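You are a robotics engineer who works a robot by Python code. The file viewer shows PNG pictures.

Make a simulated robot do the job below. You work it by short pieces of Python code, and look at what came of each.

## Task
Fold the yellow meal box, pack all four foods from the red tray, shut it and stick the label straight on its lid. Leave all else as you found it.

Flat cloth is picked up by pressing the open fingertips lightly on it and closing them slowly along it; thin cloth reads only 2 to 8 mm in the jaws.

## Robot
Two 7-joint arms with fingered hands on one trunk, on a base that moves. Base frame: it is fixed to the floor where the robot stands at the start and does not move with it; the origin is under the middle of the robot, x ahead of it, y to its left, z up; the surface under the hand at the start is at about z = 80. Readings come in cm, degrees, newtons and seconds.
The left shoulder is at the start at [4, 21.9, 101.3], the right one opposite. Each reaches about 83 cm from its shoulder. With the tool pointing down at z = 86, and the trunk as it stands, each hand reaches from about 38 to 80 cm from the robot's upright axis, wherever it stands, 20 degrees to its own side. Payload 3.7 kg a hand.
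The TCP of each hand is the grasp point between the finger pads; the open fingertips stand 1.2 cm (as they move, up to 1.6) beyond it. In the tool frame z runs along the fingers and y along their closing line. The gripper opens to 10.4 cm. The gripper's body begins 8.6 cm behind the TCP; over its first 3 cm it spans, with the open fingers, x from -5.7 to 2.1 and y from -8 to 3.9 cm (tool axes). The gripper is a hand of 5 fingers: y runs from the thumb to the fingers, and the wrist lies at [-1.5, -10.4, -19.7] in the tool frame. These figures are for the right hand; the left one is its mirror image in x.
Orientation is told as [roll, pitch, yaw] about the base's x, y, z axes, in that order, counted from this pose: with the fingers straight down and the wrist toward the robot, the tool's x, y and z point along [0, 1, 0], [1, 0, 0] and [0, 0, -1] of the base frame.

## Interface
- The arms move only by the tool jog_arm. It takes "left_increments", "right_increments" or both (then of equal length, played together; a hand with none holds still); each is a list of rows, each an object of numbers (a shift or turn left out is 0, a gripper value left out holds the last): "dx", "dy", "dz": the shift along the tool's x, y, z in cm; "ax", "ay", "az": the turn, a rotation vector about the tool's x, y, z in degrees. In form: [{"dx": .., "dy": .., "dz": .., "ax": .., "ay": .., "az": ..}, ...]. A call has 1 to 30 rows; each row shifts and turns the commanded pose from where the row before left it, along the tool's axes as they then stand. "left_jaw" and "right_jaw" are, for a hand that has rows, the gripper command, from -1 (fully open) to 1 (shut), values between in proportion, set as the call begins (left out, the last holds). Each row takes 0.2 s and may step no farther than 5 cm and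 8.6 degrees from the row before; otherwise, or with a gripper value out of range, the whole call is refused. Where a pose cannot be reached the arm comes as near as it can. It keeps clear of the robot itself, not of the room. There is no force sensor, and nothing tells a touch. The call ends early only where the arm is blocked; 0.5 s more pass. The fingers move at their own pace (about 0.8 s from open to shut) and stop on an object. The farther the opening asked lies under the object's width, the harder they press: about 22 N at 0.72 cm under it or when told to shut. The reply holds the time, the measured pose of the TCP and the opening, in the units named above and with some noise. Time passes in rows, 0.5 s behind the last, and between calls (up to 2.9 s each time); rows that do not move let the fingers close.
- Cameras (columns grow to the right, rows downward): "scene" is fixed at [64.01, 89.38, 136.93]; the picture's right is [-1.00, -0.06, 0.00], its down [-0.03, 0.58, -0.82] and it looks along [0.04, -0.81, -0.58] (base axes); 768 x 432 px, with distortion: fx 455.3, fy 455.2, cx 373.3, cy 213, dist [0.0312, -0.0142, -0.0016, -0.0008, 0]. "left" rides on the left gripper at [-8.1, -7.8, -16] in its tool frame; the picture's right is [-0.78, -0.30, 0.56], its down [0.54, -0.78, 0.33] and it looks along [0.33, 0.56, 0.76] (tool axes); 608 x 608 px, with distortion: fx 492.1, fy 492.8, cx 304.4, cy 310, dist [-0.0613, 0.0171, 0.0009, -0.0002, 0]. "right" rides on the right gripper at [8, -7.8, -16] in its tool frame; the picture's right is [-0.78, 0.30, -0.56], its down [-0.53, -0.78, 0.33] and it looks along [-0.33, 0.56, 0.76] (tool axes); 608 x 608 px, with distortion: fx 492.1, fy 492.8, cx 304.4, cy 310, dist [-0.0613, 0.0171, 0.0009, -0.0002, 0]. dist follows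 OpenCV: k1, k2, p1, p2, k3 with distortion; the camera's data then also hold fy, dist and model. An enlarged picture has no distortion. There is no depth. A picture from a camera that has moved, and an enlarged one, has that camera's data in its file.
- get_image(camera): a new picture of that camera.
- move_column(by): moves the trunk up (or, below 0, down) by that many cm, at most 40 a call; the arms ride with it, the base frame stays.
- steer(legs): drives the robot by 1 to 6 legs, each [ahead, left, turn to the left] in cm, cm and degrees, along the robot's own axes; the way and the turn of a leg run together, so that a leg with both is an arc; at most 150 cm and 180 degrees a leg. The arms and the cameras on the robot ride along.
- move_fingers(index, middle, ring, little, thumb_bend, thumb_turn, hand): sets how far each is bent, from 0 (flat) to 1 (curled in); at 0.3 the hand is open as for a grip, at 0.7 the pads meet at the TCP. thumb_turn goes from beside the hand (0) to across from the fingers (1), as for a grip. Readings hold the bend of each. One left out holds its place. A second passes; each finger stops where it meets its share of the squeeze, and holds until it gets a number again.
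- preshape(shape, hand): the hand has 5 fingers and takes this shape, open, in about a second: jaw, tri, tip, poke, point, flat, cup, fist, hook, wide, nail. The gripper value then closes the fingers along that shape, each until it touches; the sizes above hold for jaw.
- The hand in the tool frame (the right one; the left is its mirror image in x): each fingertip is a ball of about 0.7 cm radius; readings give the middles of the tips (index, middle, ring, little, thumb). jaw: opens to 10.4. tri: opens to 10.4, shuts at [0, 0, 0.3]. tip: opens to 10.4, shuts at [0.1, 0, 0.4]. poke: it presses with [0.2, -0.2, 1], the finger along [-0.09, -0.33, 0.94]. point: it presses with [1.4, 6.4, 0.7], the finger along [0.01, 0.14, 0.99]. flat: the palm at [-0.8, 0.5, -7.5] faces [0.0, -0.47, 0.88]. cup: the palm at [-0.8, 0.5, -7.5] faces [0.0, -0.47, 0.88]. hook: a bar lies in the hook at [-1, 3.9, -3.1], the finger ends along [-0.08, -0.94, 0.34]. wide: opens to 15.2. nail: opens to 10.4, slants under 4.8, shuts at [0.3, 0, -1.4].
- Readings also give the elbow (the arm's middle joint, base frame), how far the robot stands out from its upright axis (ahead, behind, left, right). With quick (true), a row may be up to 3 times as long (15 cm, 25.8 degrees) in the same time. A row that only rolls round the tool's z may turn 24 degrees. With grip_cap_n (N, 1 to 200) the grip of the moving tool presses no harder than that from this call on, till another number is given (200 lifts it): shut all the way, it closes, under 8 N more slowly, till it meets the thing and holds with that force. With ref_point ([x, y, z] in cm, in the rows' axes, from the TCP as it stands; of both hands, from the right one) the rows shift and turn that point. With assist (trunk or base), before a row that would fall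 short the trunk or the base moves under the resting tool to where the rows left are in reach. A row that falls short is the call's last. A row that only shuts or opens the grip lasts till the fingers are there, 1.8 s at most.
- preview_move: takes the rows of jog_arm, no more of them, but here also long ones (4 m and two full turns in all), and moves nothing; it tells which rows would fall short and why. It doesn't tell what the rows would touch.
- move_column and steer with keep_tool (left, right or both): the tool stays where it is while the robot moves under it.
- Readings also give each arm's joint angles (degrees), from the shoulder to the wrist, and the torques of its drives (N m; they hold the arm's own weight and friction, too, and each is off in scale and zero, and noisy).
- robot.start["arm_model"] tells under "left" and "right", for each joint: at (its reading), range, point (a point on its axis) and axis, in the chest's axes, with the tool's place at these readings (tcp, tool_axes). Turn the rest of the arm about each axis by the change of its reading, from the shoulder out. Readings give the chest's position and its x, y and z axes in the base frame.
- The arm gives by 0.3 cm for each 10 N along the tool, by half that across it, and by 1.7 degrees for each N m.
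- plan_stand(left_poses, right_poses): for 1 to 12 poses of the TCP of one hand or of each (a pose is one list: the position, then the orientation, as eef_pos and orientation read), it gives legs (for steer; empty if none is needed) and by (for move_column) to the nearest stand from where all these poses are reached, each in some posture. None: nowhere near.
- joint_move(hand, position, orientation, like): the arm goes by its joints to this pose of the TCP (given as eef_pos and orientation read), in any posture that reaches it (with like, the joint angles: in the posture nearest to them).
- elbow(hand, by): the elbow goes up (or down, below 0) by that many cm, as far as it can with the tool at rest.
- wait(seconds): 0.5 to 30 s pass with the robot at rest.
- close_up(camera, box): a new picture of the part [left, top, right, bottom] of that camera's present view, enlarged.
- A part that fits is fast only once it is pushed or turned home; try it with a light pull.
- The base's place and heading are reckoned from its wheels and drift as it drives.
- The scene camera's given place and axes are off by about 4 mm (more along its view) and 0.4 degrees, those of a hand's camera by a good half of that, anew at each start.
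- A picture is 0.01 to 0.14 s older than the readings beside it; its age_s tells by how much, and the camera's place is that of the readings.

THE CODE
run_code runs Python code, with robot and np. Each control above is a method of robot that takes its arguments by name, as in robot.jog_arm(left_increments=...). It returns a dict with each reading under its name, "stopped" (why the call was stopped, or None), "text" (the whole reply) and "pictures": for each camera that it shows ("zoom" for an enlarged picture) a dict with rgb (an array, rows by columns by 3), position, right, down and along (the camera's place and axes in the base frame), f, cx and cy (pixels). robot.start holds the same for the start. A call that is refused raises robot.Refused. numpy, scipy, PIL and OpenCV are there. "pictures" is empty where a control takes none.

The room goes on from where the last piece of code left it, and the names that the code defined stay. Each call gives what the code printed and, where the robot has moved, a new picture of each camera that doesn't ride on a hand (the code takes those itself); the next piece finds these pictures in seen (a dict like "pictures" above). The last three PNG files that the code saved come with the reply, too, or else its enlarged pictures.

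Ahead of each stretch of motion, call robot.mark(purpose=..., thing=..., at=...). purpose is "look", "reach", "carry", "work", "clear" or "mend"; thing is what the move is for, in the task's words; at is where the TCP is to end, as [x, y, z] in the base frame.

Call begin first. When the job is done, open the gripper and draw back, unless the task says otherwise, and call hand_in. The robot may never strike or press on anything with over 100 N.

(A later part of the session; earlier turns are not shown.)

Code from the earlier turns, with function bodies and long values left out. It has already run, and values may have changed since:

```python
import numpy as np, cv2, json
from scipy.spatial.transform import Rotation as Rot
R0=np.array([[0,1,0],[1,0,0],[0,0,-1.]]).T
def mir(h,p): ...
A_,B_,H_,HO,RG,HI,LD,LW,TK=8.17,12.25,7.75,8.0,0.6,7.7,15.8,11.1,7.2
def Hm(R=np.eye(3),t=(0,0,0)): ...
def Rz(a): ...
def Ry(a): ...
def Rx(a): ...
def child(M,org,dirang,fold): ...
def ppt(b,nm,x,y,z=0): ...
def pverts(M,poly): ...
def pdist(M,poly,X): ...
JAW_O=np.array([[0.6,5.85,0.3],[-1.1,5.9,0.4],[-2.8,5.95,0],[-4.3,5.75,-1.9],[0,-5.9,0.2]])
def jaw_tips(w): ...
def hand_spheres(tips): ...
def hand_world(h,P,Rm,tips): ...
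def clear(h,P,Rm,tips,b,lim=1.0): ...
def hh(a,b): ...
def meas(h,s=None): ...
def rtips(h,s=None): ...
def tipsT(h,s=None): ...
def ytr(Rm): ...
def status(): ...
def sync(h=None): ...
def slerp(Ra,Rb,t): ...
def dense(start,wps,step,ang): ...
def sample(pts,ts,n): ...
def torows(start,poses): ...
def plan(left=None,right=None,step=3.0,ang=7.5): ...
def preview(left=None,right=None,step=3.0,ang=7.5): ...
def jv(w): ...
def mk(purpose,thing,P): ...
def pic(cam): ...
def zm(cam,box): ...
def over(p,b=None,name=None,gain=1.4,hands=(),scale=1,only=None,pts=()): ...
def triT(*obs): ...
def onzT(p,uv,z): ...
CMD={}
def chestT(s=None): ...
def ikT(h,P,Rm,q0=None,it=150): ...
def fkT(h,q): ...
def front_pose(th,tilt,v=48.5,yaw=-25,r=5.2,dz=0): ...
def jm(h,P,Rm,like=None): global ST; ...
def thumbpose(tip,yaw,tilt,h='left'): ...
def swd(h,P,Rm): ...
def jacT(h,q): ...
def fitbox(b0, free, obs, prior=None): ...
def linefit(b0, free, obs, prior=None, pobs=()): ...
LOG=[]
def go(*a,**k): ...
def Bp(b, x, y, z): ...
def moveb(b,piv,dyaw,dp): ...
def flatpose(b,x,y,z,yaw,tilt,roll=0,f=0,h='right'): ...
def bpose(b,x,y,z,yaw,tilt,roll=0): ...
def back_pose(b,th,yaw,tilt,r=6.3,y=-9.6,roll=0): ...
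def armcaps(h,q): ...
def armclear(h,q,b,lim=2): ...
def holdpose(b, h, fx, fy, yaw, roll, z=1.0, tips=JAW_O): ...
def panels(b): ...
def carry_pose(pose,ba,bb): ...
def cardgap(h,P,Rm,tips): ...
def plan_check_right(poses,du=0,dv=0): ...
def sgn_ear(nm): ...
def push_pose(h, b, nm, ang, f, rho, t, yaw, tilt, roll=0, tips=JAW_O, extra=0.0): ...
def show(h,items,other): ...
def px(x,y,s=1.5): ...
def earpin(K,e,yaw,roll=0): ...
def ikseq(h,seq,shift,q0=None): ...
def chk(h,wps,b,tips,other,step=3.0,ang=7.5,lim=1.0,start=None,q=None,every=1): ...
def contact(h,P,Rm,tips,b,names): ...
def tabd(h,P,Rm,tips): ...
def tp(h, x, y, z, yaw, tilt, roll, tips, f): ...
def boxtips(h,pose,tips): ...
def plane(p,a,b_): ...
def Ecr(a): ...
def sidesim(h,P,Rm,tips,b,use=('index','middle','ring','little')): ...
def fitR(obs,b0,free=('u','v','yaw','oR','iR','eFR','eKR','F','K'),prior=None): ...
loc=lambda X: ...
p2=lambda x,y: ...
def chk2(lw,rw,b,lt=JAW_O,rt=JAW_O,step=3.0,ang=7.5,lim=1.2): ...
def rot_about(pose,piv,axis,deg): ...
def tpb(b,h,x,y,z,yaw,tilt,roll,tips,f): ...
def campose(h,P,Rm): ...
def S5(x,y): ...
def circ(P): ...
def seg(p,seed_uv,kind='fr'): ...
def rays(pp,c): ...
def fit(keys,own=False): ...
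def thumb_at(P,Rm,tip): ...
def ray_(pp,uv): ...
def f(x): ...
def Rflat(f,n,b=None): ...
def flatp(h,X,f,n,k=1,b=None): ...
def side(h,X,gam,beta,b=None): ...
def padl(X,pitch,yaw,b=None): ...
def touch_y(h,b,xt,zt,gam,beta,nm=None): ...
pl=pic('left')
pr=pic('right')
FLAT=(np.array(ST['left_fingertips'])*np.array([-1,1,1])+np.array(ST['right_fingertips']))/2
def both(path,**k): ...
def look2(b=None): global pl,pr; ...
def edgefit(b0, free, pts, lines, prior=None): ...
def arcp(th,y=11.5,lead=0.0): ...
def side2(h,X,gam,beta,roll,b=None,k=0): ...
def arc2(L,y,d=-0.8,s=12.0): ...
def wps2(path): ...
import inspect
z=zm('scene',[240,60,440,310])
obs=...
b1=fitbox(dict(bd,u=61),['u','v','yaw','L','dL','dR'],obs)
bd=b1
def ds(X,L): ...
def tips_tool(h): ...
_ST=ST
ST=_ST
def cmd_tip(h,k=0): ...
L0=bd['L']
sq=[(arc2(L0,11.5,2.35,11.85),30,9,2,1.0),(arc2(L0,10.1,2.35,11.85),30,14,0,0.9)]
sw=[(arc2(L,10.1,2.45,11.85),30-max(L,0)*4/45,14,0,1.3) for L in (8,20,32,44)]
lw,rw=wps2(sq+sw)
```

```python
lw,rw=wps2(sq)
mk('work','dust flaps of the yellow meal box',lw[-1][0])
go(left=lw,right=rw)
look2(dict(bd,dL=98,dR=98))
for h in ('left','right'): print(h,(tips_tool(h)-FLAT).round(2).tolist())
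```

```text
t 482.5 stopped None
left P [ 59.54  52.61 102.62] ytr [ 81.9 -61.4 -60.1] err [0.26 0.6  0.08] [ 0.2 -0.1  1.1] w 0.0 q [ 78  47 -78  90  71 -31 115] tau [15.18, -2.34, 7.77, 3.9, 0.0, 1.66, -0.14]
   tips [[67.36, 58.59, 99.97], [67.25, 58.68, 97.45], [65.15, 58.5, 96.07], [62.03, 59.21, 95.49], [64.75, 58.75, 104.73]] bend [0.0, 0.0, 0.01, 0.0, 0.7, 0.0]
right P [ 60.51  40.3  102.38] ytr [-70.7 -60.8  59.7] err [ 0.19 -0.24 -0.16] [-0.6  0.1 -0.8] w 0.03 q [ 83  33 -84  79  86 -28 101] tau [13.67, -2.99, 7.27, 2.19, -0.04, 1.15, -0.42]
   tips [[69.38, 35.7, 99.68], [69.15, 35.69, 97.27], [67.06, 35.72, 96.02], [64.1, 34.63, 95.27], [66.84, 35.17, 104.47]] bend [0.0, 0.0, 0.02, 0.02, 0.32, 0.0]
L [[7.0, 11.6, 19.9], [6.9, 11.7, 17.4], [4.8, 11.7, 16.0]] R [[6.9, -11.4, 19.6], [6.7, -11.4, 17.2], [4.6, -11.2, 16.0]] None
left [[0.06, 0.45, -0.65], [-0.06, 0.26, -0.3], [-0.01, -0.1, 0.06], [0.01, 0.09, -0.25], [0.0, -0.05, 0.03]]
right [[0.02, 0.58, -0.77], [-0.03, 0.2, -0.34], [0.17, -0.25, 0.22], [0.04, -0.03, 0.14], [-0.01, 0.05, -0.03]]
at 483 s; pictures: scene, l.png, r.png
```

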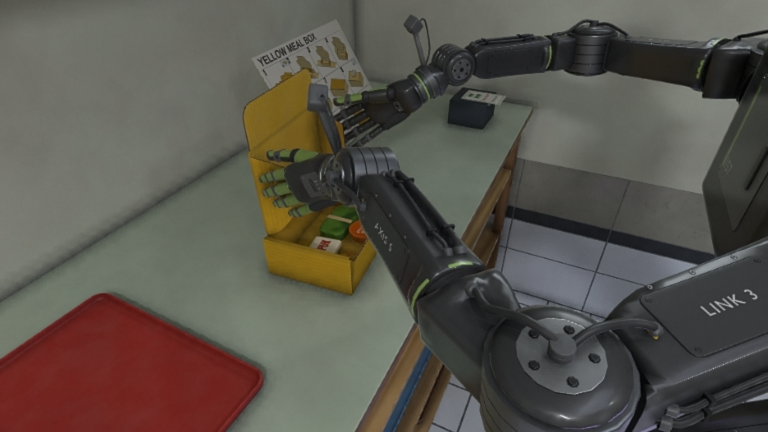

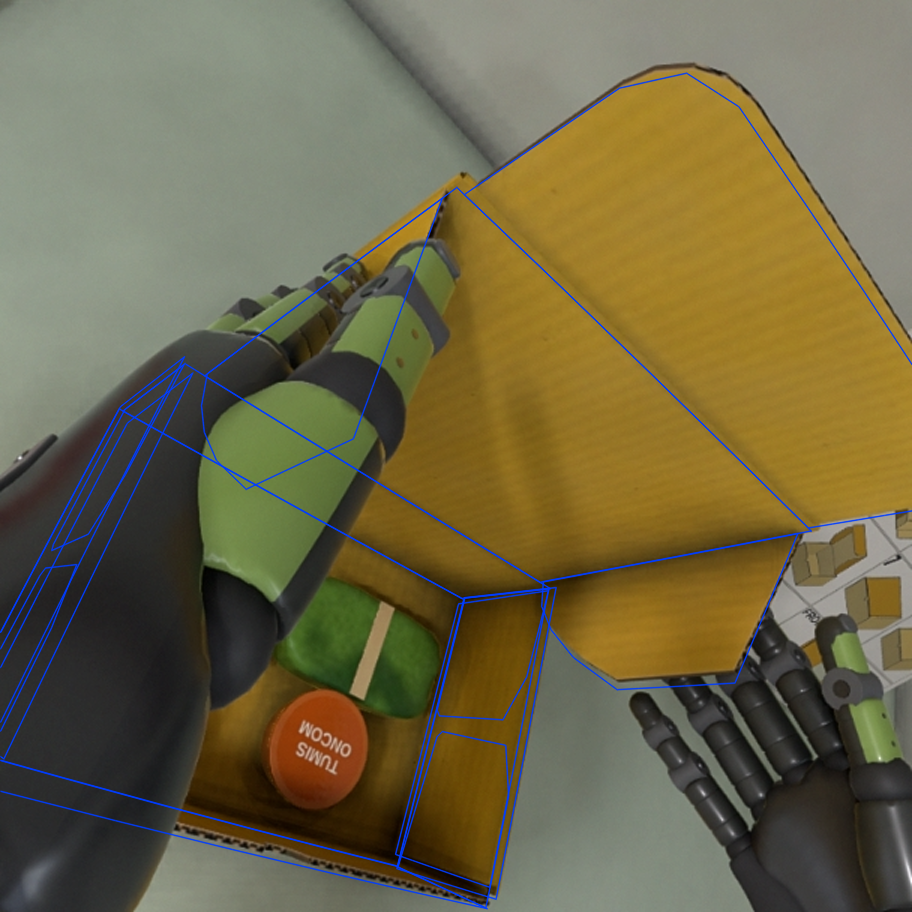

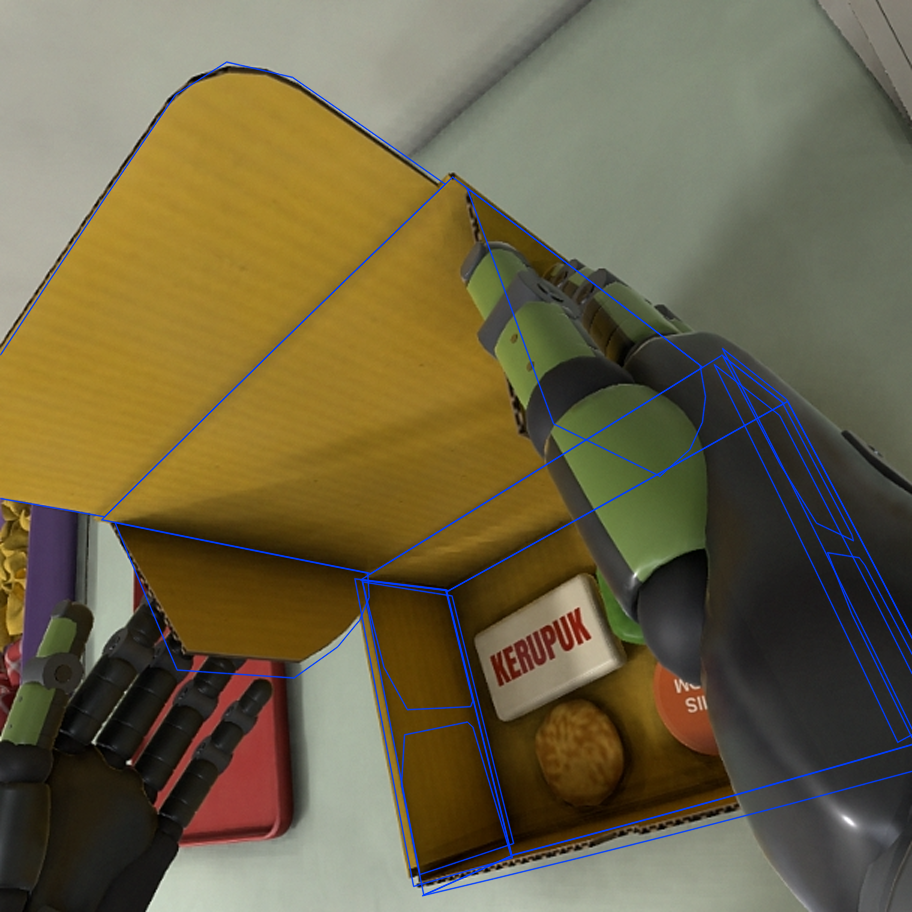

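```python
sw=[(arc2(L,10.1,2.45,11.85),30-max(L,0)*4/45,14,r_,1.3) for L,r_ in ((8,0),(20,1),(32,2),(44,3))]
lw,rw=wps2(sw)
mk('work','lid of the yellow meal box',lw[-1][0])
go(left=lw,right=rw)
look2(dict(bd,dL=100,dR=100,L=44))
z=zm('scene',[240,120,440,310]); over(z,dict(bd,dL=100,dR=100,L=44),'/tmp/z.png',scale=1.5)
```

```text
t 485.9 stopped None
left P [51.03 51.3  97.3 ] ytr [ 88.3 -68.4 -63.5] err [0.04 0.09 0.08] [-0.2  0.2 -0. ] w 0.0 q [ 59  55 -70 110  38 -28 141] tau [12.01, 3.13, 6.99, 2.36, -0.51, 0.81, -0.08]
   tips [[58.77, 56.5, 94.7], [58.82, 56.85, 92.25], [56.98, 56.88, 90.72], [53.88, 57.46, 89.92], [56.09, 57.6, 99.3]] bend [0.01, 0.0, 0.0, 0.0, 0.7, 0.0]
right P [51.89 39.96 97.11] ytr [-76.6 -67.2  63.8] err [-0.13  0.14 -0.11] [-0.3 -0.1  0.3] w 0.03 q [ 68  44 -80 101  48 -23 131] tau [10.06, 2.26, 7.11, 1.4, -0.42, 0.45, -0.26]
   tips [[60.71, 36.0, 94.66], [60.61, 36.0, 92.1], [58.99, 35.46, 90.68], [55.8, 34.71, 89.88], [58.09, 34.66, 99.16]] bend [0.0, 0.0, 0.0, 0.01, 0.32, 0.0]
L [[-1.8, 10.3, 14.6], [-1.7, 10.6, 12.2], [-3.5, 10.8, 10.7]] R [[-1.7, -10.3, 14.6], [-1.8, -10.3, 12.0], [-3.4, -10.7, 10.6]] None
at 486 s; pictures: scene, l.png, r.png, z.png
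```

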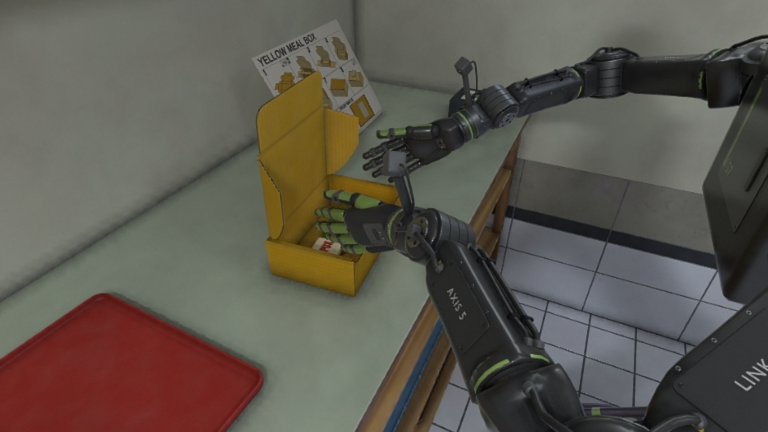

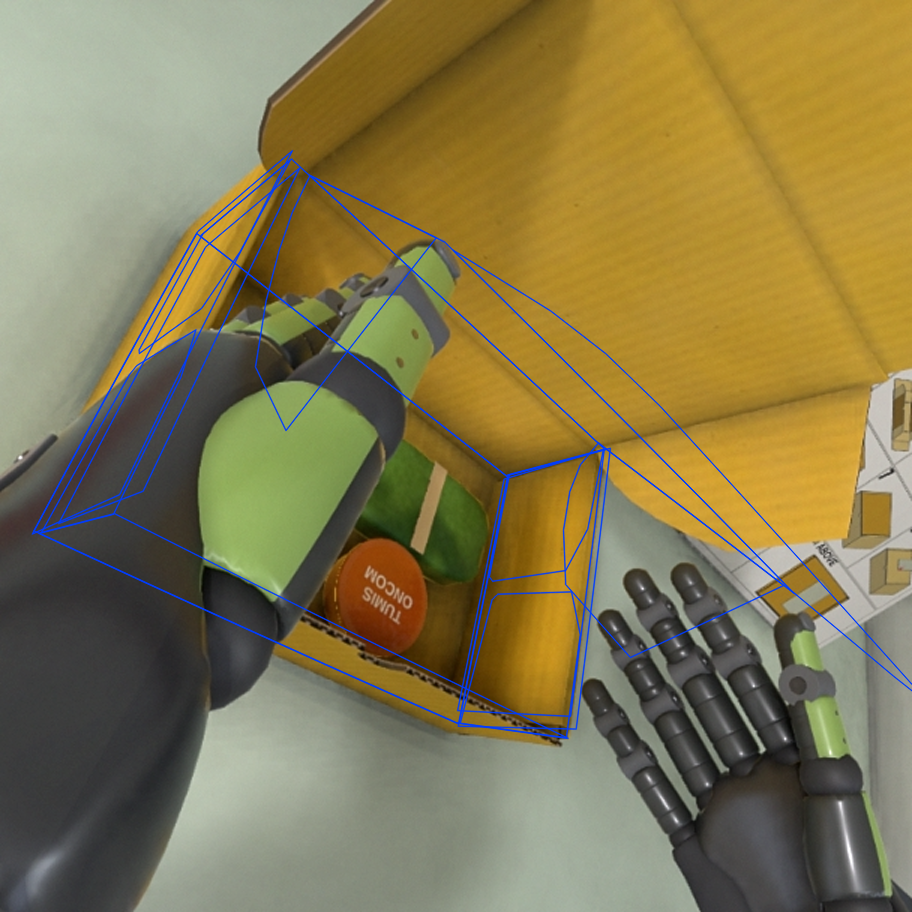

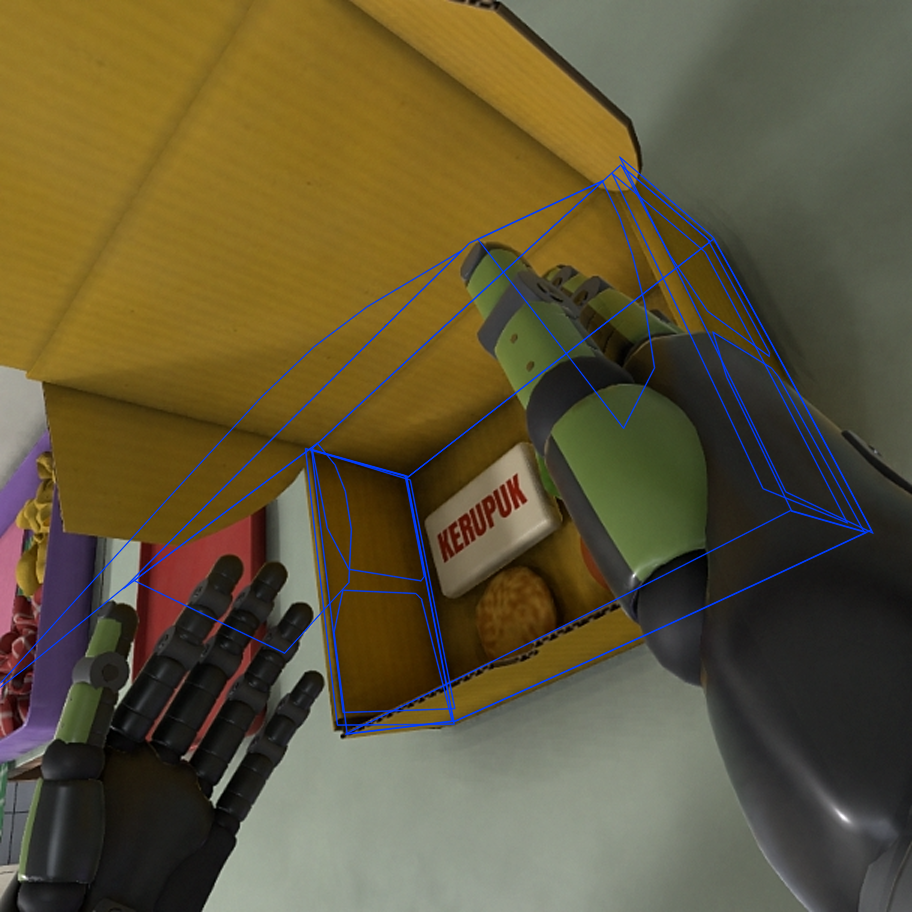

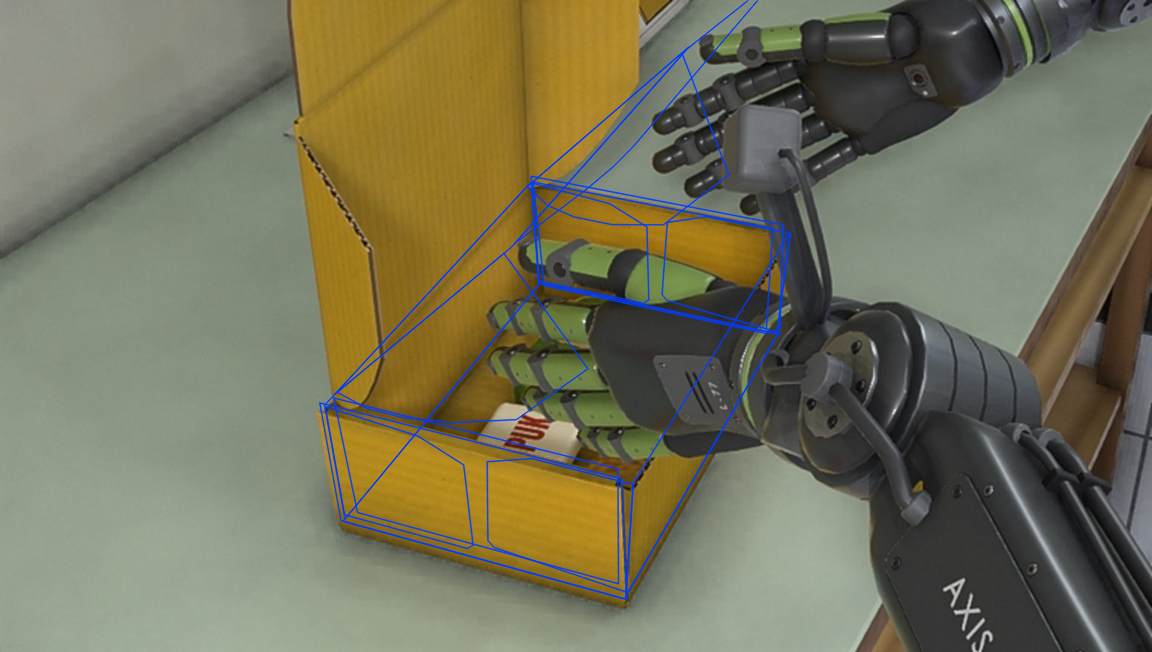

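```python
obs=[(pl,'L',LD,-11.1,px(888,378)),(pl,'K',H_,-12.05,px(607,452)),(pl,'dR',7,12.8,px(848,539)),(pl,'F',H_,12.05,px(562,745)),
     (pr,'L',LD,11.1,px(28,377)),(pr,'K',H_,12.05,px(305,453)),(pr,'dL',7,-12.8,px(64,531)),(pr,'F',H_,-12.05,px(342,738)),
     (z,'K',H_,12.05,px(320,407)),(z,'F',H_,-12.05,px(627,488)),(z,'oL',0,8.3,px(625,606)),(z,'L',LD,11.1,px(295,122)),(z,'dL',7,-12.8,px(371,248))]
bd=fitbox(dict(bd,L=3,dL=60,dR=60),['u','v','yaw','L','dL','dR'],obs)
over(pl,bd,'/tmp/l.png',scale=1.5); over(pr,bd,'/tmp/r.png',scale=1.5)
print(jaw_tips(4.5).round(2), jaw_tips(7).round(2))
print(panels(bd)['T'][1])
```

```text
{'u': 61.16, 'v': 46.74, 'yaw': 4.29, 'L': 2.22, 'dL': 56.78, 'dR': 54.91} res cm [0.21 0.33 0.1  0.08 0.31 0.24 0.2  0.12 0.16 0.16 0.07 0.13 0.15]
[[ 0.6   2.93  0.36]
 [-1.1   2.95  0.4 ]
 [-2.74  3.03  0.  ]
 [-4.24  3.06 -1.5 ]
 [ 0.   -3.01  0.26]] [[ 0.6   4.17  0.33]
 [-1.1   4.2   0.4 ]
 [-2.77  4.27  0.  ]
 [-4.27  4.2  -1.67]
 [ 0.   -4.23  0.23]]
[(0, -10.8), (5.3, -10.8), (6.7, -10.2), (7.2, -8.8), (7.2, 8.8), (6.7, 10.2), (5.3, 10.8), (0, 10.8)]
at 486 s; pictures: l.png, r.png
```

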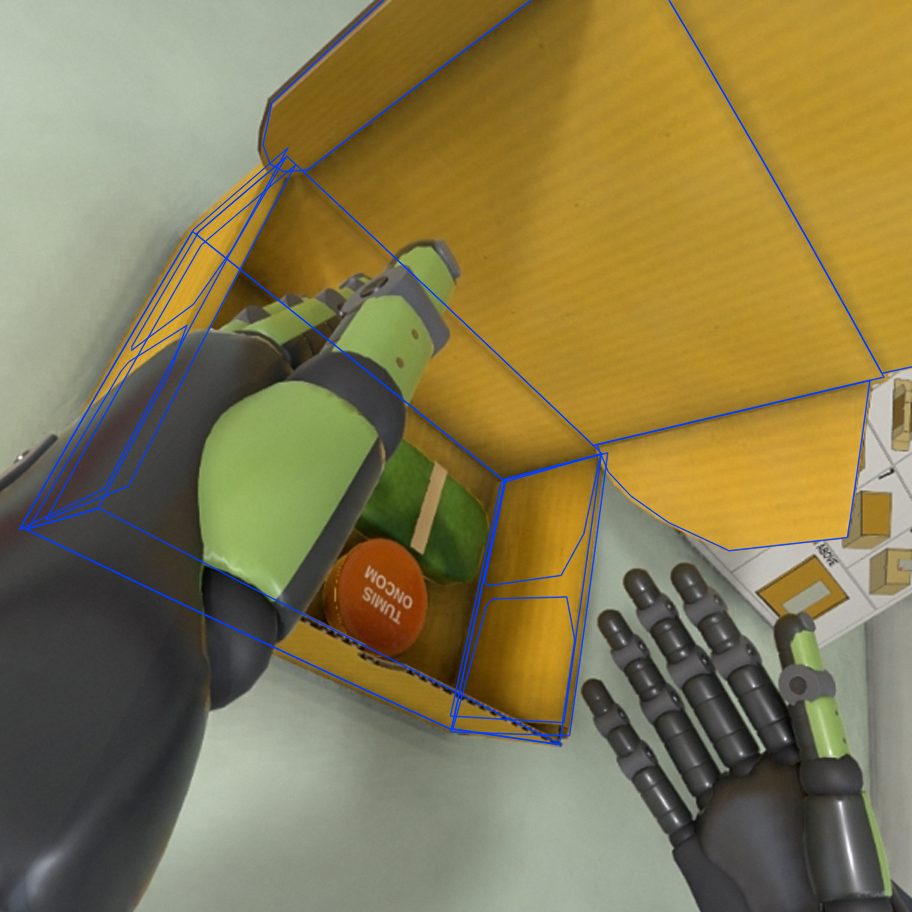

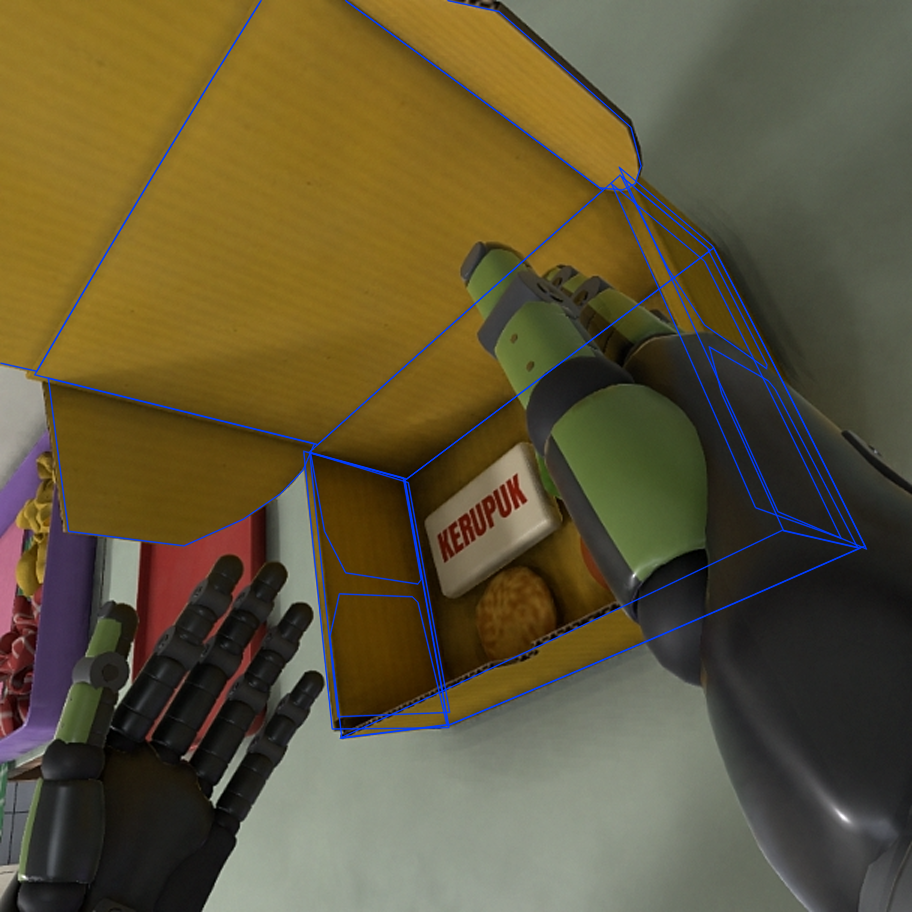

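```python
def cgrip(h,L,d,s,y,rho,psi,th,w,b=None,Lh=None):
    # thumb tip at lid coords (d,s,|y|); hand attitude tied to lid angle Lh (default L) plus extra tilt th
    b=b or bd; sg=1 if h=='left' else -1
    t=np.radians(L); es=np.array([-np.sin(t),0,np.cos(t)]); ed=np.array([-np.cos(t),0,-np.sin(t)]); eo=np.array([0,sg,0.])
    X=np.array([8.17,0,7.85])+s*es+d*ed+y*eo
    t=np.radians(L+th); es=np.array([-np.sin(t),0,np.cos(t)]); ed=np.array([-np.cos(t),0,-np.sin(t)])
    r_,p_=np.radians([rho,psi])
    yt=-ed*np.cos(p_)-eo*np.sin(p_); et=eo*np.cos(p_)-ed*np.sin(p_)
    zt=-es*np.cos(r_)-et*np.sin(r_); xt=np.cross(yt,zt)
    Rb=Rot.from_euler('z',b['yaw'],degrees=True).as_matrix(); Rm=Rb@np.column_stack([xt,yt,zt])
    return Bp(b,*X)-Rm@mir(h,jaw_tips(w)[4]),Rm
print(R0)
for rho,psi,th in [(25,15,5),(35,15,5),(35,20,5),(45,15,5),(45,20,5),(55,15,5),(55,20,10)]:
    print('---',rho,psi,th)
    for L,th_ in ((2,th),(46,th-10)):
        b=dict(bd,L=L,dL=100,dR=100); s=''
        for h in ('left','right'):
            P,Rm=cgrip(h,L,4.0,11.3,10.8,rho,psi,th_,3.8)
            q,e=ikT(h,P,Rm)
            s+=f' {h} swd {swd(h,P,Rm)} q {np.round(q).astype(int)} e {e:.1f}'
        P,Rm=cgrip('left',L,4.0,11.3,10.8,rho,psi,th_,3.8)
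        print(L,[ds(loc(P+Rm@mir('left',t)),L).round(1).tolist() for t in jaw_tips(3.8)[:4]],clear('left',P,Rm,jaw_tips(3.8),b,1.2)); print('   ',s)
```

```text
[[ 0.  1.  0.]
 [ 1.  0.  0.]
 [ 0.  0. -1.]]
--- 25 15 5
2 [[-0.9, 11.9, 8.9], [-1.4, 11.2, 10.3], [-1.9, 10.9, 11.9], [-2.4, 11.6, 13.8]] {'L': ('index_tip', 0.1), 'T': ('palm', -0.4), 'dL': ('thumb_tip', -0.5)}
     left swd 57.8 q [ 91  27 -87  45 106 -47   7] e 0.0 right swd 61.0 q [ 91   3 -79  16 109 -53  -9] e 0.0
46 [[-0.9, 11.0, 8.9], [-1.3, 10.2, 10.3], [-1.7, 9.9, 11.9], [-2.3, 10.5, 13.8]] {'L': ('index_tip', 0.1), 'T': ('palm', 0.2), 'dL': ('thumb_tip', -0.5)}
     left swd 44.5 q [ 72  50 -85  94   5 -19  87] e 0.0 right swd 47.6 q [ 77  36 -90  85   7 -16  85] e 0.0
--- 35 15 5
2 [[-0.9, 12.0, 8.9], [-1.3, 11.0, 10.2], [-1.9, 10.5, 11.7], [-2.4, 10.8, 13.7]] {'L': ('index_tip', 0.1), 'T': ('palm', 0.7), 'dL': ('thumb_tip', -0.5)}
     left swd 58.9 q [ 87  26 -79  38 115 -50  -1] e 0.0 right swd 62.0 q [ 88   1 -53   8  97 -57 -17] e 0.6
46 [[-0.9, 11.1, 8.9], [-1.2, 10.1, 10.2], [-1.6, 9.4, 11.7], [-2.3, 9.7, 13.7]] {'L': ('index_tip', 0.1), 'dL': ('thumb_tip', -0.5)}
     left swd 46.7 q [ 71  51 -84  88   9  -5  87] e 0.0 right swd 49.7 q [ 76  37 -90  79  15  -2  83] e 0.0
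--- 35 20 5
2 [[-0.7, 12.0, 8.5], [-1.3, 11.0, 9.8], [-1.9, 10.5, 11.2], [-2.7, 10.9, 13.1]] {'L': ('index_tip', -0.1), 'T': ('palm', 0.5), 'dL': ('thumb_tip', -0.5)}
     left swd 60.2 q [ 87  21 -75  28 117 -57 -12] e 0.0 right swd 63.2 q [ 89  -1 -42   4  88 -60 -23] e 1.8
46 [[-0.7, 11.1, 8.5], [-1.1, 10.1, 9.8], [-1.7, 9.4, 11.2], [-2.5, 9.7, 13.1]] {'L': ('index_tip', -0.1), 'dL': ('thumb_tip', -0.5)}
     left swd 47.4 q [ 79  50 -94  86  16   0  82] e 0.0 right swd 50.4 q [ 83  35 -99  76  23   3  79] e 0.0
--- 45 15 5
2 [[-0.9, 12.1, 9.0], [-1.3, 10.9, 10.1], [-1.8, 10.1, 11.5], [-2.4, 10.1, 13.5]] {'L': ('index_tip', 0.1), 'dL': ('thumb_tip', -0.5)}
     left swd 60.1 q [ 83  23 -70  29 122 -55 -10] e 0.0 right swd 63.1 q [ 87   1 -34   4  89 -60 -20] e 1.4
46 [[-1.0, 11.2, 9.0], [-1.2, 10.0, 10.1], [-1.5, 9.1, 11.5], [-2.1, 9.0, 13.5]] {'L': ('index_tip', 0.2), 'dL': ('thumb_tip', -0.5)}
     left swd 49.3 q [ 72  49 -87  80  13  11  90] e 0.0 right swd 52.2 q [ 79  35 -96  70  23  14  85] e 0.0
--- 45 20 5
2 [[-0.7, 12.1, 8.5], [-1.2, 10.9, 9.6], [-1.9, 10.1, 11.0], [-2.6, 10.1, 12.9]] {'L': ('index_tip', -0.1), 'dL': ('thumb_tip', -0.5)}
     left swd 61.6 q [ 85  12 -21   8  78 -68 -23] e 0.3 right swd 64.6 q [ 88   7 -89  14 -37  56 159] e 2.5
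46 [[-0.8, 11.2, 8.5], [-1.1, 10.0, 9.6], [-1.6, 9.1, 11.0], [-2.3, 9.0, 12.9]] {'L': ('index_tip', -0.0), 'dL': ('thumb_tip', -0.5)}
     left swd 50.2 q [ 81  48 -99  77  19  15  87] e 0.0 right swd 53.1 q [  86   33 -107   67   28   20   84] e 0.0
--- 55 15 5
2 [[-0.9, 12.2, 9.0], [-1.3, 10.8, 9.9], [-1.8, 9.7, 11.1], [-2.4, 9.4, 13.1]] {'L': ('index_tip', 0.1), 'dL': ('thumb_tip', -0.5)}
     left swd 61.3 q [ 85  15 -82   8 -32  64 158] e 0.2 right swd 64.3 q [ 85   8 -88  13 -27  56 160] e 2.3
46 [[-1.0, 11.3, 9.0], [-1.1, 9.9, 9.9], [-1.4, 8.7, 11.1], [-2.0, 8.3, 13.1]] {'L': ('index_tip', 0.2), 'dL': ('thumb_tip', -0.5)}
     left swd 52.3 q [ 71  47 -88  70  14  26  95] e 0.0 right swd 55.1 q [  79   31 -101   59   25   31   91] e 0.0
--- 55 20 10
2 [[-0.6, 12.6, 8.6], [-1.2, 11.2, 9.5], [-1.9, 10.2, 10.6], [-2.7, 10.0, 12.6]] {'L': ('index_tip', -0.2), 'dL': ('thumb_tip', -0.5)}
     left swd 62.1 q [ 85  15 -84   8 -27  65 150] e 0.7 right swd 65.1 q [ 85   2 -89   4 -23  63 149] e 4.1
46 [[-0.8, 11.7, 8.6], [-1.1, 10.3, 9.5], [-1.6, 9.2, 10.6], [-2.4, 8.8, 12.6]] {'L': ('index_tip', -0.0), 'dL': ('thumb_tip', -0.5)}
     left swd 52.8 q [ 73  46 -89  68  11  30  92] e 0.0 right swd 55.6 q [  80   30 -102   57   23   35   88] e 0.0
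at 486 s; pictures: none, as the robot has not moved
```

```python
def cg(h,L,di,si,yt,th,w=3.8,rho=38,psi=14,b=None):
    # index tip at lid coords (di,si), thumb tip at |y|=yt
    b=b or bd
    P,Rm=cgrip(h,L,4,11,yt,rho,psi,th,w,b); D=ds(loc(P+Rm@mir(h,jaw_tips(w)[0])),L)
    return cgrip(h,L,4+di-D[0],11+si-D[1],yt,rho,psi,th,w,b)
for h in ('left','right'):
    print(h,clear(h,*CMD[h][:2],JAW_O,bd,3),[loc(CMD[h][0]+CMD[h][1]@mir(h,t)).round(1).tolist() for t in JAW_O])
print(hh(('left',*CMD['left'][:2],JAW_O),('right',*CMD['right'][:2],JAW_O)))
L0=bd['L']; w=4.4
for L,di,si,yt,th in [(L0,-1.4,13.0,15.6,26),(L0,-1.4,13.0,10.7,26),(16,-0.85,12.8,10.7,16),(32,-0.85,12.6,10.7,7),(48,-0.85,12.4,10.7,0)]:
    b=dict(bd,L=L,dL=100 if yt<12 else 56,dR=100 if yt<12 else 56); s=''
    for h in ('left','right'):
        P,Rm=cg(h,L,di,si,yt,th,w); q,e=ikT(h,P,Rm); s+=f' {h} swd {swd(h,P,Rm)} q {np.round(q).astype(int)} e {e:.1f}'
    P,Rm=cg('left',L,di,si,yt,th,w)
    print(round(L),[ds(loc(P+Rm@mir('left',t)),L).round(1).tolist() for t in jaw_tips(w)],clear('left',P,Rm,jaw_tips(w),b,1.5)); print('   ',s)
```

```text
left {'F': ('little_m', 2.9), 'eFL': ('little_m', 2.9), 'oL': ('little_m', 2.6), 'iL': ('little_m', 2.5)} [[-4.4, 6.5, 15.3], [-5.1, 6.5, 13.7], [-5.9, 7.0, 12.2], [-7.2, 8.9, 11.3], [-14.9, 3.4, 19.6]]
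right {'eFR': ('little_m', 2.8), 'oR': ('little_m', 2.4), 'iR': ('little_m', 2.4)} [[-4.2, -7.4, 15.3], [-4.9, -7.4, 13.7], [-5.6, -7.9, 12.2], [-6.9, -9.8, 11.3], [-14.8, -4.5, 19.6]]
(6.4, 'thumb_tip', 'thumb_tip')
2 [[-1.4, 13.0, 13.7], [-2.2, 12.2, 14.9], [-2.9, 11.7, 16.4], [-3.3, 12.2, 18.4], [3.5, 10.3, 15.6]] {'dL': ('thumb_tip', 1.0)}
     left swd 55.8 q [ 107   32 -142   55   44   27  103] e 0.0 right swd 58.7 q [ 100   16 -141   40   40   33  113] e 0.0
2 [[-1.4, 13.0, 8.8], [-2.2, 12.2, 10.0], [-2.9, 11.7, 11.5], [-3.3, 12.2, 13.6], [3.5, 10.3, 10.7]] {'L': ('index_m', 0.5), 'T': ('index_p', -0.2), 'dL': ('thumb_tip', -0.6)}
     left swd 55.2 q [ 107   27 -143   58   52   22   98] e 0.0 right swd 58.3 q [ 102   12 -143   43   46   28  110] e 0.0
16 [[-0.9, 12.8, 8.8], [-1.5, 11.9, 10.0], [-2.1, 11.3, 11.5], [-2.5, 11.7, 13.6], [4.4, 11.0, 10.7]] {'L': ('index_tip', 0.1), 'T': ('index_p', -0.0), 'dL': ('thumb_tip', -0.5)}
     left swd 51.3 q [ 102   40 -124   73   47   10   83] e 0.0 right swd 54.3 q [ 102   23 -128   62   49   16   89] e 0.0
32 [[-0.8, 12.6, 8.8], [-1.3, 11.6, 10.0], [-1.8, 10.9, 11.5], [-2.4, 11.3, 13.6], [4.6, 11.6, 10.7]] {'L': ('index_tip', 0.0), 'T': ('index_p', 0.6), 'dL': ('thumb_tip', -0.4)}
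     left swd 47.9 q [ 81  50 -94  84  21   0  85] e 0.0 right swd 50.9 q [ 85  35 -99  75  27   3  83] e 0.0
48 [[-0.8, 12.4, 8.8], [-1.2, 11.3, 10.0], [-1.6, 10.6, 11.5], [-2.2, 10.9, 13.6], [4.7, 12.1, 10.7]] {'L': ('index_tip', 0.1), 'T': ('palm', 1.2), 'dL': ('thumb_tip', -0.4)}
     left swd 45.9 q [ 56  50 -67  90 -10  -2  95] e 0.0 right swd 48.8 q [ 64  38 -75  82  -2   1  87] e 0.0
at 486 s; pictures: none, as the robot has not moved
```

```python
w=4.2; RHO=48; PSI=13
GR=[(L0,-1.4,12.4,15.7,25),(L0,-1.4,12.4,10.6,25),(16,-0.85,12.3,10.6,16),(32,-0.85,12.2,10.6,7),(48,-0.85,12.1,10.6,-2)]
for L,di,si,yt,th in GR:
    b=dict(bd,L=L,dL=100 if yt<12 else 56,dR=100 if yt<12 else 56); s=''
    for h in ('left','right'):
        P,Rm=cg(h,L,di,si,yt,th,w,RHO,PSI); q,e=ikT(h,P,Rm); s+=f' {h} swd {swd(h,P,Rm)} q {np.round(q).astype(int)} e {e:.1f}'
    P,Rm=cg('left',L,di,si,yt,th,w,RHO,PSI)
    print(round(L),[ds(loc(P+Rm@mir('left',t)),L).round(1).tolist() for t in jaw_tips(w)],clear('left',P,Rm,jaw_tips(w),b,1.5)); print('   ',s)
def shiftb(PR,dx,dy,dz,h):
    sg=1 if h=='left' else -1
    return PR[0]+Bp(bd,dx,sg*dy,dz)-Bp(bd,0,0,0),PR[1]
app={}
for h in ('left','right'):
    g0=cg(h,*GR[0],w,RHO,PSI)
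    mid=(shiftb(g0,-6,2.5,1.5,h)[0],slerp(CMD[h][1],g0[1],0.7))
    app[h]=[mid,shiftb(g0,-0.8,1.3,1.0,h)+(2.5,),g0+(1.5,)]
chk2(app['left'],app['right'],bd,jaw_tips(w),jaw_tips(w),lim=2.0)
r=preview(left=app['left']+[cg('left',*g,w,RHO,PSI) for g in GR[1:]],right=app['right']+[cg('right',*g,w,RHO,PSI) for g in GR[1:]])
```

```text
2 [[-1.4, 12.4, 14.0], [-2.2, 11.3, 15.0], [-3.0, 10.6, 16.4], [-3.5, 10.8, 18.4], [3.3, 9.8, 15.7]] {'dL': ('thumb_tip', 1.1)}
     left swd 58.2 q [  98   31 -135   43   37   40  114] e 0.0 right swd 61.0 q [  88   11 -129   15   27   50  126] e 0.0
2 [[-1.4, 12.4, 8.9], [-2.2, 11.3, 9.9], [-3.0, 10.6, 11.3], [-3.5, 10.8, 13.3], [3.3, 9.8, 10.6]] {'L': ('index_tip', 0.6), 'T': ('index_p', 0.6), 'dL': ('thumb_tip', -0.8)}
     left swd 57.4 q [  99   28 -134   48   40   33  111] e 0.0 right swd 60.3 q [  92   10 -136   26   38   41  121] e 0.0
16 [[-0.9, 12.3, 8.9], [-1.5, 11.1, 9.9], [-2.1, 10.3, 11.3], [-2.6, 10.3, 13.3], [4.2, 10.4, 10.6]] {'L': ('index_tip', 0.1), 'T': ('index_p', 0.7), 'dL': ('thumb_tip', -0.6)}
     left swd 53.7 q [  96   39 -120   65   36   22   98] e 0.0 right swd 56.6 q [  95   22 -125   52   41   28  100] e 0.0
32 [[-0.8, 12.2, 8.9], [-1.3, 11.0, 9.9], [-1.8, 10.1, 11.3], [-2.3, 10.0, 13.3], [4.5, 11.2, 10.6]] {'L': ('index_tip', 0.0), 'T': ('index_p', 1.2), 'dL': ('thumb_tip', -0.6)}
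     left swd 50.7 q [ 79  48 -94  76  20  14  92] e 0.0 right swd 53.6 q [  84   32 -103   65   29   19   89] e 0.0
48 [[-0.8, 12.1, 8.9], [-1.1, 10.8, 9.9], [-1.4, 9.8, 11.3], [-1.9, 9.7, 13.3], [4.5, 11.9, 10.6]] {'L': ('index_tip', 0.0), 'dL': ('thumb_tip', -0.6)}
     left swd 48.9 q [ 58  49 -68  81  -1  12  94] e 0.0 right swd 51.7 q [ 68  36 -81  72  11  15  86] e 0.0
0 [-8.2  7.1 17.6] 40.1 0.0 {} | [-8.1 -7.9 17.6] 0.0 {} 11.5
1 [-6.7  8.9 18.1] 42.0 0.0 {} | [-6.5 -9.6 18.1] 0.0 {} 15.2
2 [-5.1 10.7 18.6] 44.0 0.0 {} | [ -5.  -11.3  18.6] 0.0 {} 19.0
3 [-3.5 12.6 19.1] 46.0 0.0 {'dL': ('middle_m', 0.9)} | [ -3.4 -13.   19.1] 0.0 {'dR': ('middle_m', 1.0)} 22.8
4 [-1.9 14.4 19.6] 48.1 0.0 {'dL': ('index_d', -0.1)} | [ -1.9 -14.7  19.6] 0.0 {'dR': ('index_d', -0.0)} 26.6
5 [-0.4 16.3 20. ] 50.3 0.0 {'dL': ('index_tip', 0.3)} | [ -0.3 -16.4  20.1] 0.0 {'dR': ('index_tip', 0.1)} 30.2
6 [ 1.3 17.7 20.4] 52.5 0.0 {} | [  1.3 -17.7  20.4] 0.0 {'dR': ('index_tip', 1.9)} 32.5
7 [ 3.  17.2 20.2] 54.3 0.0 {'dL': ('thumb_tip', 2.0)} | [  3.1 -17.2  20.2] 0.0 {'dR': ('thumb_tip', 1.9)} 31.3
8 [ 4.8 16.8 20.1] 56.2 0.0 {'dL': ('thumb_tip', 1.4)} | [  4.8 -16.8  20.1] 0.0 {'dR': ('thumb_tip', 1.2)} 30.0
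9 [ 6.3 16.3 19.7] 57.7 0.0 {'dL': ('thumb_tip', 1.7)} | [  6.3 -16.2  19.7] 0.0 {'dR': ('thumb_tip', 1.5)} 28.6
10 [ 6.9 15.2 18.9] 58.2 0.0 {'dL': ('thumb_tip', 1.2)} | [  6.9 -15.2  18.9] 0.0 {'dR': ('thumb_tip', 1.0)} 26.5
rows 16 every row is in reach
left fingertips at the last pose, as now bent (base frame): [[80.4, 26.3, 102.9], [82.9, 26.6, 102.8], [84.1, 28.2, 101.5], [84.6, 31.1, 99.9], [75.6, 28.9, 103.0]]
right fingertips at the last pose, as now bent (base frame): [[74.4, 9.5, 103.1], [76.3, 7.9, 102.5], [76.3, 5.9, 101.4], [74.9, 3.5, 99.4], [69.2, 10.5, 102.8]]
at 486 s; pictures: scene
```

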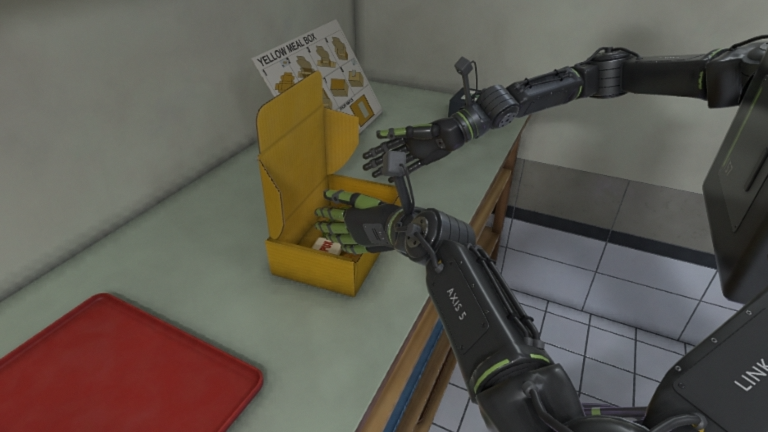

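```python
w=4.4; RHO=45; PSI=12
GR=[(L0,-1.3,11.9,15.6,30),(L0,-1.3,11.9,10.5,30),(16,-0.85,11.9,10.5,19),(32,-0.85,11.9,10.5,8),(48,-0.85,11.9,10.5,-2)]
for L,di,si,yt,th in GR:
    b=dict(bd,L=L,dL=100 if yt<12 else 56,dR=100 if yt<12 else 56); s=''
    for h in ('left','right'):
        P,Rm=cg(h,L,di,si,yt,th,w,RHO,PSI); q,e=ikT(h,P,Rm); s+=f' {h} swd {swd(h,P,Rm)} q {np.round(q).astype(int)} e {e:.1f}'
    P,Rm=cg('left',L,di,si,yt,th,w,RHO,PSI)
    print(round(L),[ds(loc(P+Rm@mir('left',t)),L).round(1).tolist() for t in jaw_tips(w)],clear('left',P,Rm,jaw_tips(w),b,1.5)); print('   ',s)
for h in ('left','right'):
    g0=cg(h,*GR[0],w,RHO,PSI)
    app[h]=[(shiftb(g0,-10.5,1.0,1.0,h)[0],slerp(CMD[h][1],g0[1],0.5)),(shiftb(g0,-6,4.0,1.5,h)[0],slerp(CMD[h][1],g0[1],0.8)),shiftb(g0,-1.5,2.2,0.8,h)+(2.5,),g0+(1.8,)]
chk2(app['left'],app['right'],bd,jaw_tips(w),jaw_tips(w),lim=2.0)
r=preview(left=app['left']+[cg('left',*g,w,RHO,PSI) for g in GR[1:]],right=app['right']+[cg('right',*g,w,RHO,PSI) for g in GR[1:]])
print(jv(w))
```

```text
2 [[-1.3, 11.9, 13.9], [-2.1, 11.0, 15.0], [-2.9, 10.4, 16.4], [-3.3, 10.6, 18.5], [3.4, 8.8, 15.6]] {'dL': ('thumb_tip', 1.0)}
     left swd 56.7 q [  96   36 -127   51   37   31  102] e 0.0 right swd 59.6 q [  93   17 -131   34   39   38  108] e 0.0
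2 [[-1.3, 11.9, 8.8], [-2.1, 11.0, 9.9], [-2.9, 10.4, 11.3], [-3.3, 10.6, 13.4], [3.4, 8.8, 10.5]] {'L': ('index_p', -0.2), 'T': ('index_p', -0.0), 'dL': ('thumb_tip', -0.8)}
     left swd 56.0 q [  96   33 -124   55   39   24   99] e 0.0 right swd 59.0 q [  94   14 -130   38   42   31  105] e 0.0
16 [[-0.9, 11.9, 8.8], [-1.5, 10.8, 9.9], [-2.1, 10.1, 11.3], [-2.6, 10.3, 13.4], [4.3, 9.7, 10.5]] {'L': ('index_tip', 0.1), 'T': ('index_p', 0.2), 'dL': ('thumb_tip', -0.7)}
     left swd 52.7 q [  90   42 -110   69   33   15   91] e 0.0 right swd 55.6 q [  92   25 -117   57   40   21   92] e 0.0
32 [[-0.9, 11.9, 8.8], [-1.3, 10.7, 9.9], [-1.8, 9.9, 11.3], [-2.2, 10.0, 13.4], [4.7, 10.8, 10.5]] {'L': ('index_tip', 0.0), 'T': ('index_p', 0.9), 'dL': ('thumb_tip', -0.6)}
     left swd 49.8 q [ 75  48 -88  79  16   9  91] e 0.0 right swd 52.7 q [ 81  33 -96  68  25  13  87] e 0.0
48 [[-0.8, 11.9, 8.8], [-1.1, 10.7, 9.9], [-1.4, 9.8, 11.3], [-1.9, 9.7, 13.4], [4.8, 11.7, 10.5]] {'L': ('index_tip', 0.0), 'dL': ('thumb_tip', -0.6)}
     left swd 48.0 q [ 55  49 -66  84  -5   7  95] e 0.0 right swd 50.8 q [ 65  36 -77  75   6  10  87] e 0.0
0 [-8.6  7.3 17.6] 39.6 0.0 {} | [-8.5 -8.1 17.6] 0.0 {} 11.9
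1 [-7.4  9.4 18. ] 41.0 0.0 {} | [ -7.3 -10.1  18. ] 0.0 {} 16.1
2 [-6.3 11.6 18.4] 42.5 0.0 {} | [ -6.2 -12.   18.4] 0.0 {} 20.3
3 [-5.1 13.7 18.8] 44.1 0.0 {} | [ -5.  -13.9  18.8] 0.0 {} 24.6
4 [-3.9 15.8 19.2] 45.8 0.0 {} | [ -3.9 -15.8  19.2] 0.0 {} 28.9
5 [-2.5 17.  19.4] 47.5 0.0 {'dL': ('index_tip', 1.4)} | [ -2.5 -17.   19.4] 0.0 {'dR': ('index_tip', 1.4)} 31.5
6 [-1.  17.9 19.5] 49.3 0.0 {'dL': ('index_tip', 1.6)} | [ -1.  -17.9  19.5] 0.0 {'dR': ('index_tip', 1.4)} 33.3
7 [ 0.4 18.9 19.7] 51.0 0.0 {} | [  0.4 -18.9  19.7] 0.0 {} 34.8
8 [ 2.4 18.6 19.5] 52.9 0.0 {} | [  2.4 -18.5  19.5] 0.0 {} 33.7
9 [ 4.5 17.7 19.2] 54.9 0.0 {} | [  4.6 -17.7  19.2] 0.0 {} 31.6
10 [ 5.9 16.5 18.7] 56.0 0.0 {'dL': ('thumb_tip', 1.7)} | [  5.9 -16.5  18.7] 0.0 {'dR': ('thumb_tip', 1.5)} 29.1
11 [ 6.8 15.2 18.2] 56.7 0.0 {'dL': ('thumb_tip', 1.1)} | [  6.8 -15.2  18.2] 0.0 {'dR': ('thumb_tip', 0.9)} 26.4
rows 17 every row is in reach
left fingertips at the last pose, as now bent (base frame): [[80.4, 26.3, 102.8], [82.9, 26.7, 102.7], [84.0, 28.4, 101.5], [84.4, 31.3, 99.9], [75.5, 28.6, 102.8]]
right fingertips at the last pose, as now bent (base frame): [[74.5, 9.5, 102.9], [76.3, 7.8, 102.4], [76.2, 5.8, 101.3], [74.6, 3.4, 99.4], [69.3, 10.8, 102.6]]
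0.15384615384615385
at 486 s; pictures: scene
```

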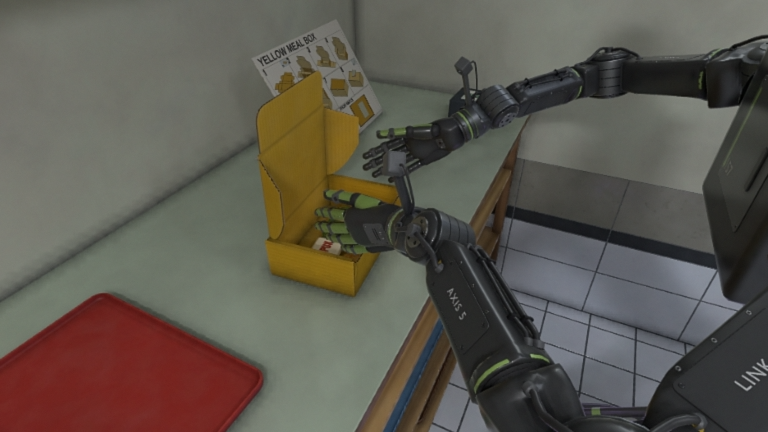

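```python
w=4.4; RHO=47; PSI=9
GR=[(L0,-1.3,12.0,15.6,28),(L0,-1.3,12.0,10.5,28),(16,-0.85,12.0,10.5,18),(32,-0.85,12.0,10.5,8),(48,-0.85,12.0,10.5,-2)]
P,Rm=cg('left',*GR[1],w,RHO,PSI); print([ds(loc(P+Rm@mir('left',t)),L0).round(1).tolist() for t in jaw_tips(w)],clear('left',P,Rm,jaw_tips(w),dict(bd,dL=100),1.5))
for h in ('left','right'):
    g0=cg(h,*GR[0],w,RHO,PSI)
    app[h]=[(shiftb(g0,-10.5,1.0,1.0,h)[0],slerp(CMD[h][1],g0[1],0.5)),(shiftb(g0,-6,4.0,1.5,h)[0],slerp(CMD[h][1],g0[1],0.8)),shiftb(g0,-1.5,2.2,0.8,h)+(2.5,),g0+(1.8,)]
mk('mend','lid and dust flaps of the yellow meal box',app['left'][-1][0])
ST=robot.preshape(shape='jaw',hand='left'); ST=robot.preshape(shape='jaw',hand='right')
go(left=app['left'],right=app['right'],lj=jv(w),rj=jv(w))
def look3(b=None):
    global pl,pr
    b=b or bd
    for h in ('left','right'): print(h,[ds(loc(t),b['L']).round(1).tolist() for t in tipsT(h)])
    pl=pic('left'); over(pl,b,'/tmp/l.png',scale=1.5)
    pr=pic('right'); over(pr,b,'/tmp/r.png',scale=1.5)
look3()
```

```text
[[-1.3, 12.0, 9.1], [-2.1, 11.0, 10.2], [-2.8, 10.3, 11.6], [-3.1, 10.4, 13.7], [3.6, 9.0, 10.5]] {'L': ('index_p', 0.2), 'T': ('index_p', 0.4), 'dL': ('thumb_tip', -0.8)}
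t 490.8 stopped None
left P [66.71 62.68 98.47] ytr [-30.3  37.7 -35.7] err [-0.01  0.15  0.07] [-0.3  0.  -0.1] w 4.38 q [  96   38 -125   54   37   29  104] tau [17.51, -0.46, 6.2, -1.71, 0.49, 0.36, -0.04]
   tips [[69.07, 61.79, 99.98], [69.82, 62.95, 98.95], [70.46, 64.29, 98.41], [70.75, 66.22, 98.3], [64.21, 62.72, 96.73]] bend [0.53, 0.53, 0.53, 0.53, 0.53, 1.0]
right P [69.   31.95 98.21] ytr [38.3 37.2 35.2] err [-0.01 -0.02 -0.19] [-0.3  0.1 -0.1] w 4.22 q [  93   21 -126   39   35   34  111] tau [14.92, 0.66, 4.2, -3.33, 0.34, -0.16, -0.22]
   tips [[71.2, 33.24, 99.73], [72.08, 32.26, 98.72], [72.97, 30.92, 98.1], [73.61, 29.08, 98.06], [66.67, 31.54, 96.55]] bend [0.53, 0.53, 0.53, 0.53, 0.54, 1.0]
left [[-1.3, 12.0, 14.4], [-2.1, 11.0, 15.5], [-2.8, 10.4, 16.8], [-3.3, 10.3, 18.7], [3.6, 9.0, 15.7]]
right [[-1.3, 11.8, -14.2], [-2.1, 10.7, -15.3], [-2.8, 10.1, -16.7], [-3.3, 10.0, -18.5], [3.5, 8.8, -15.6]]
at 491 s; pictures: scene, l.png, r.png
```

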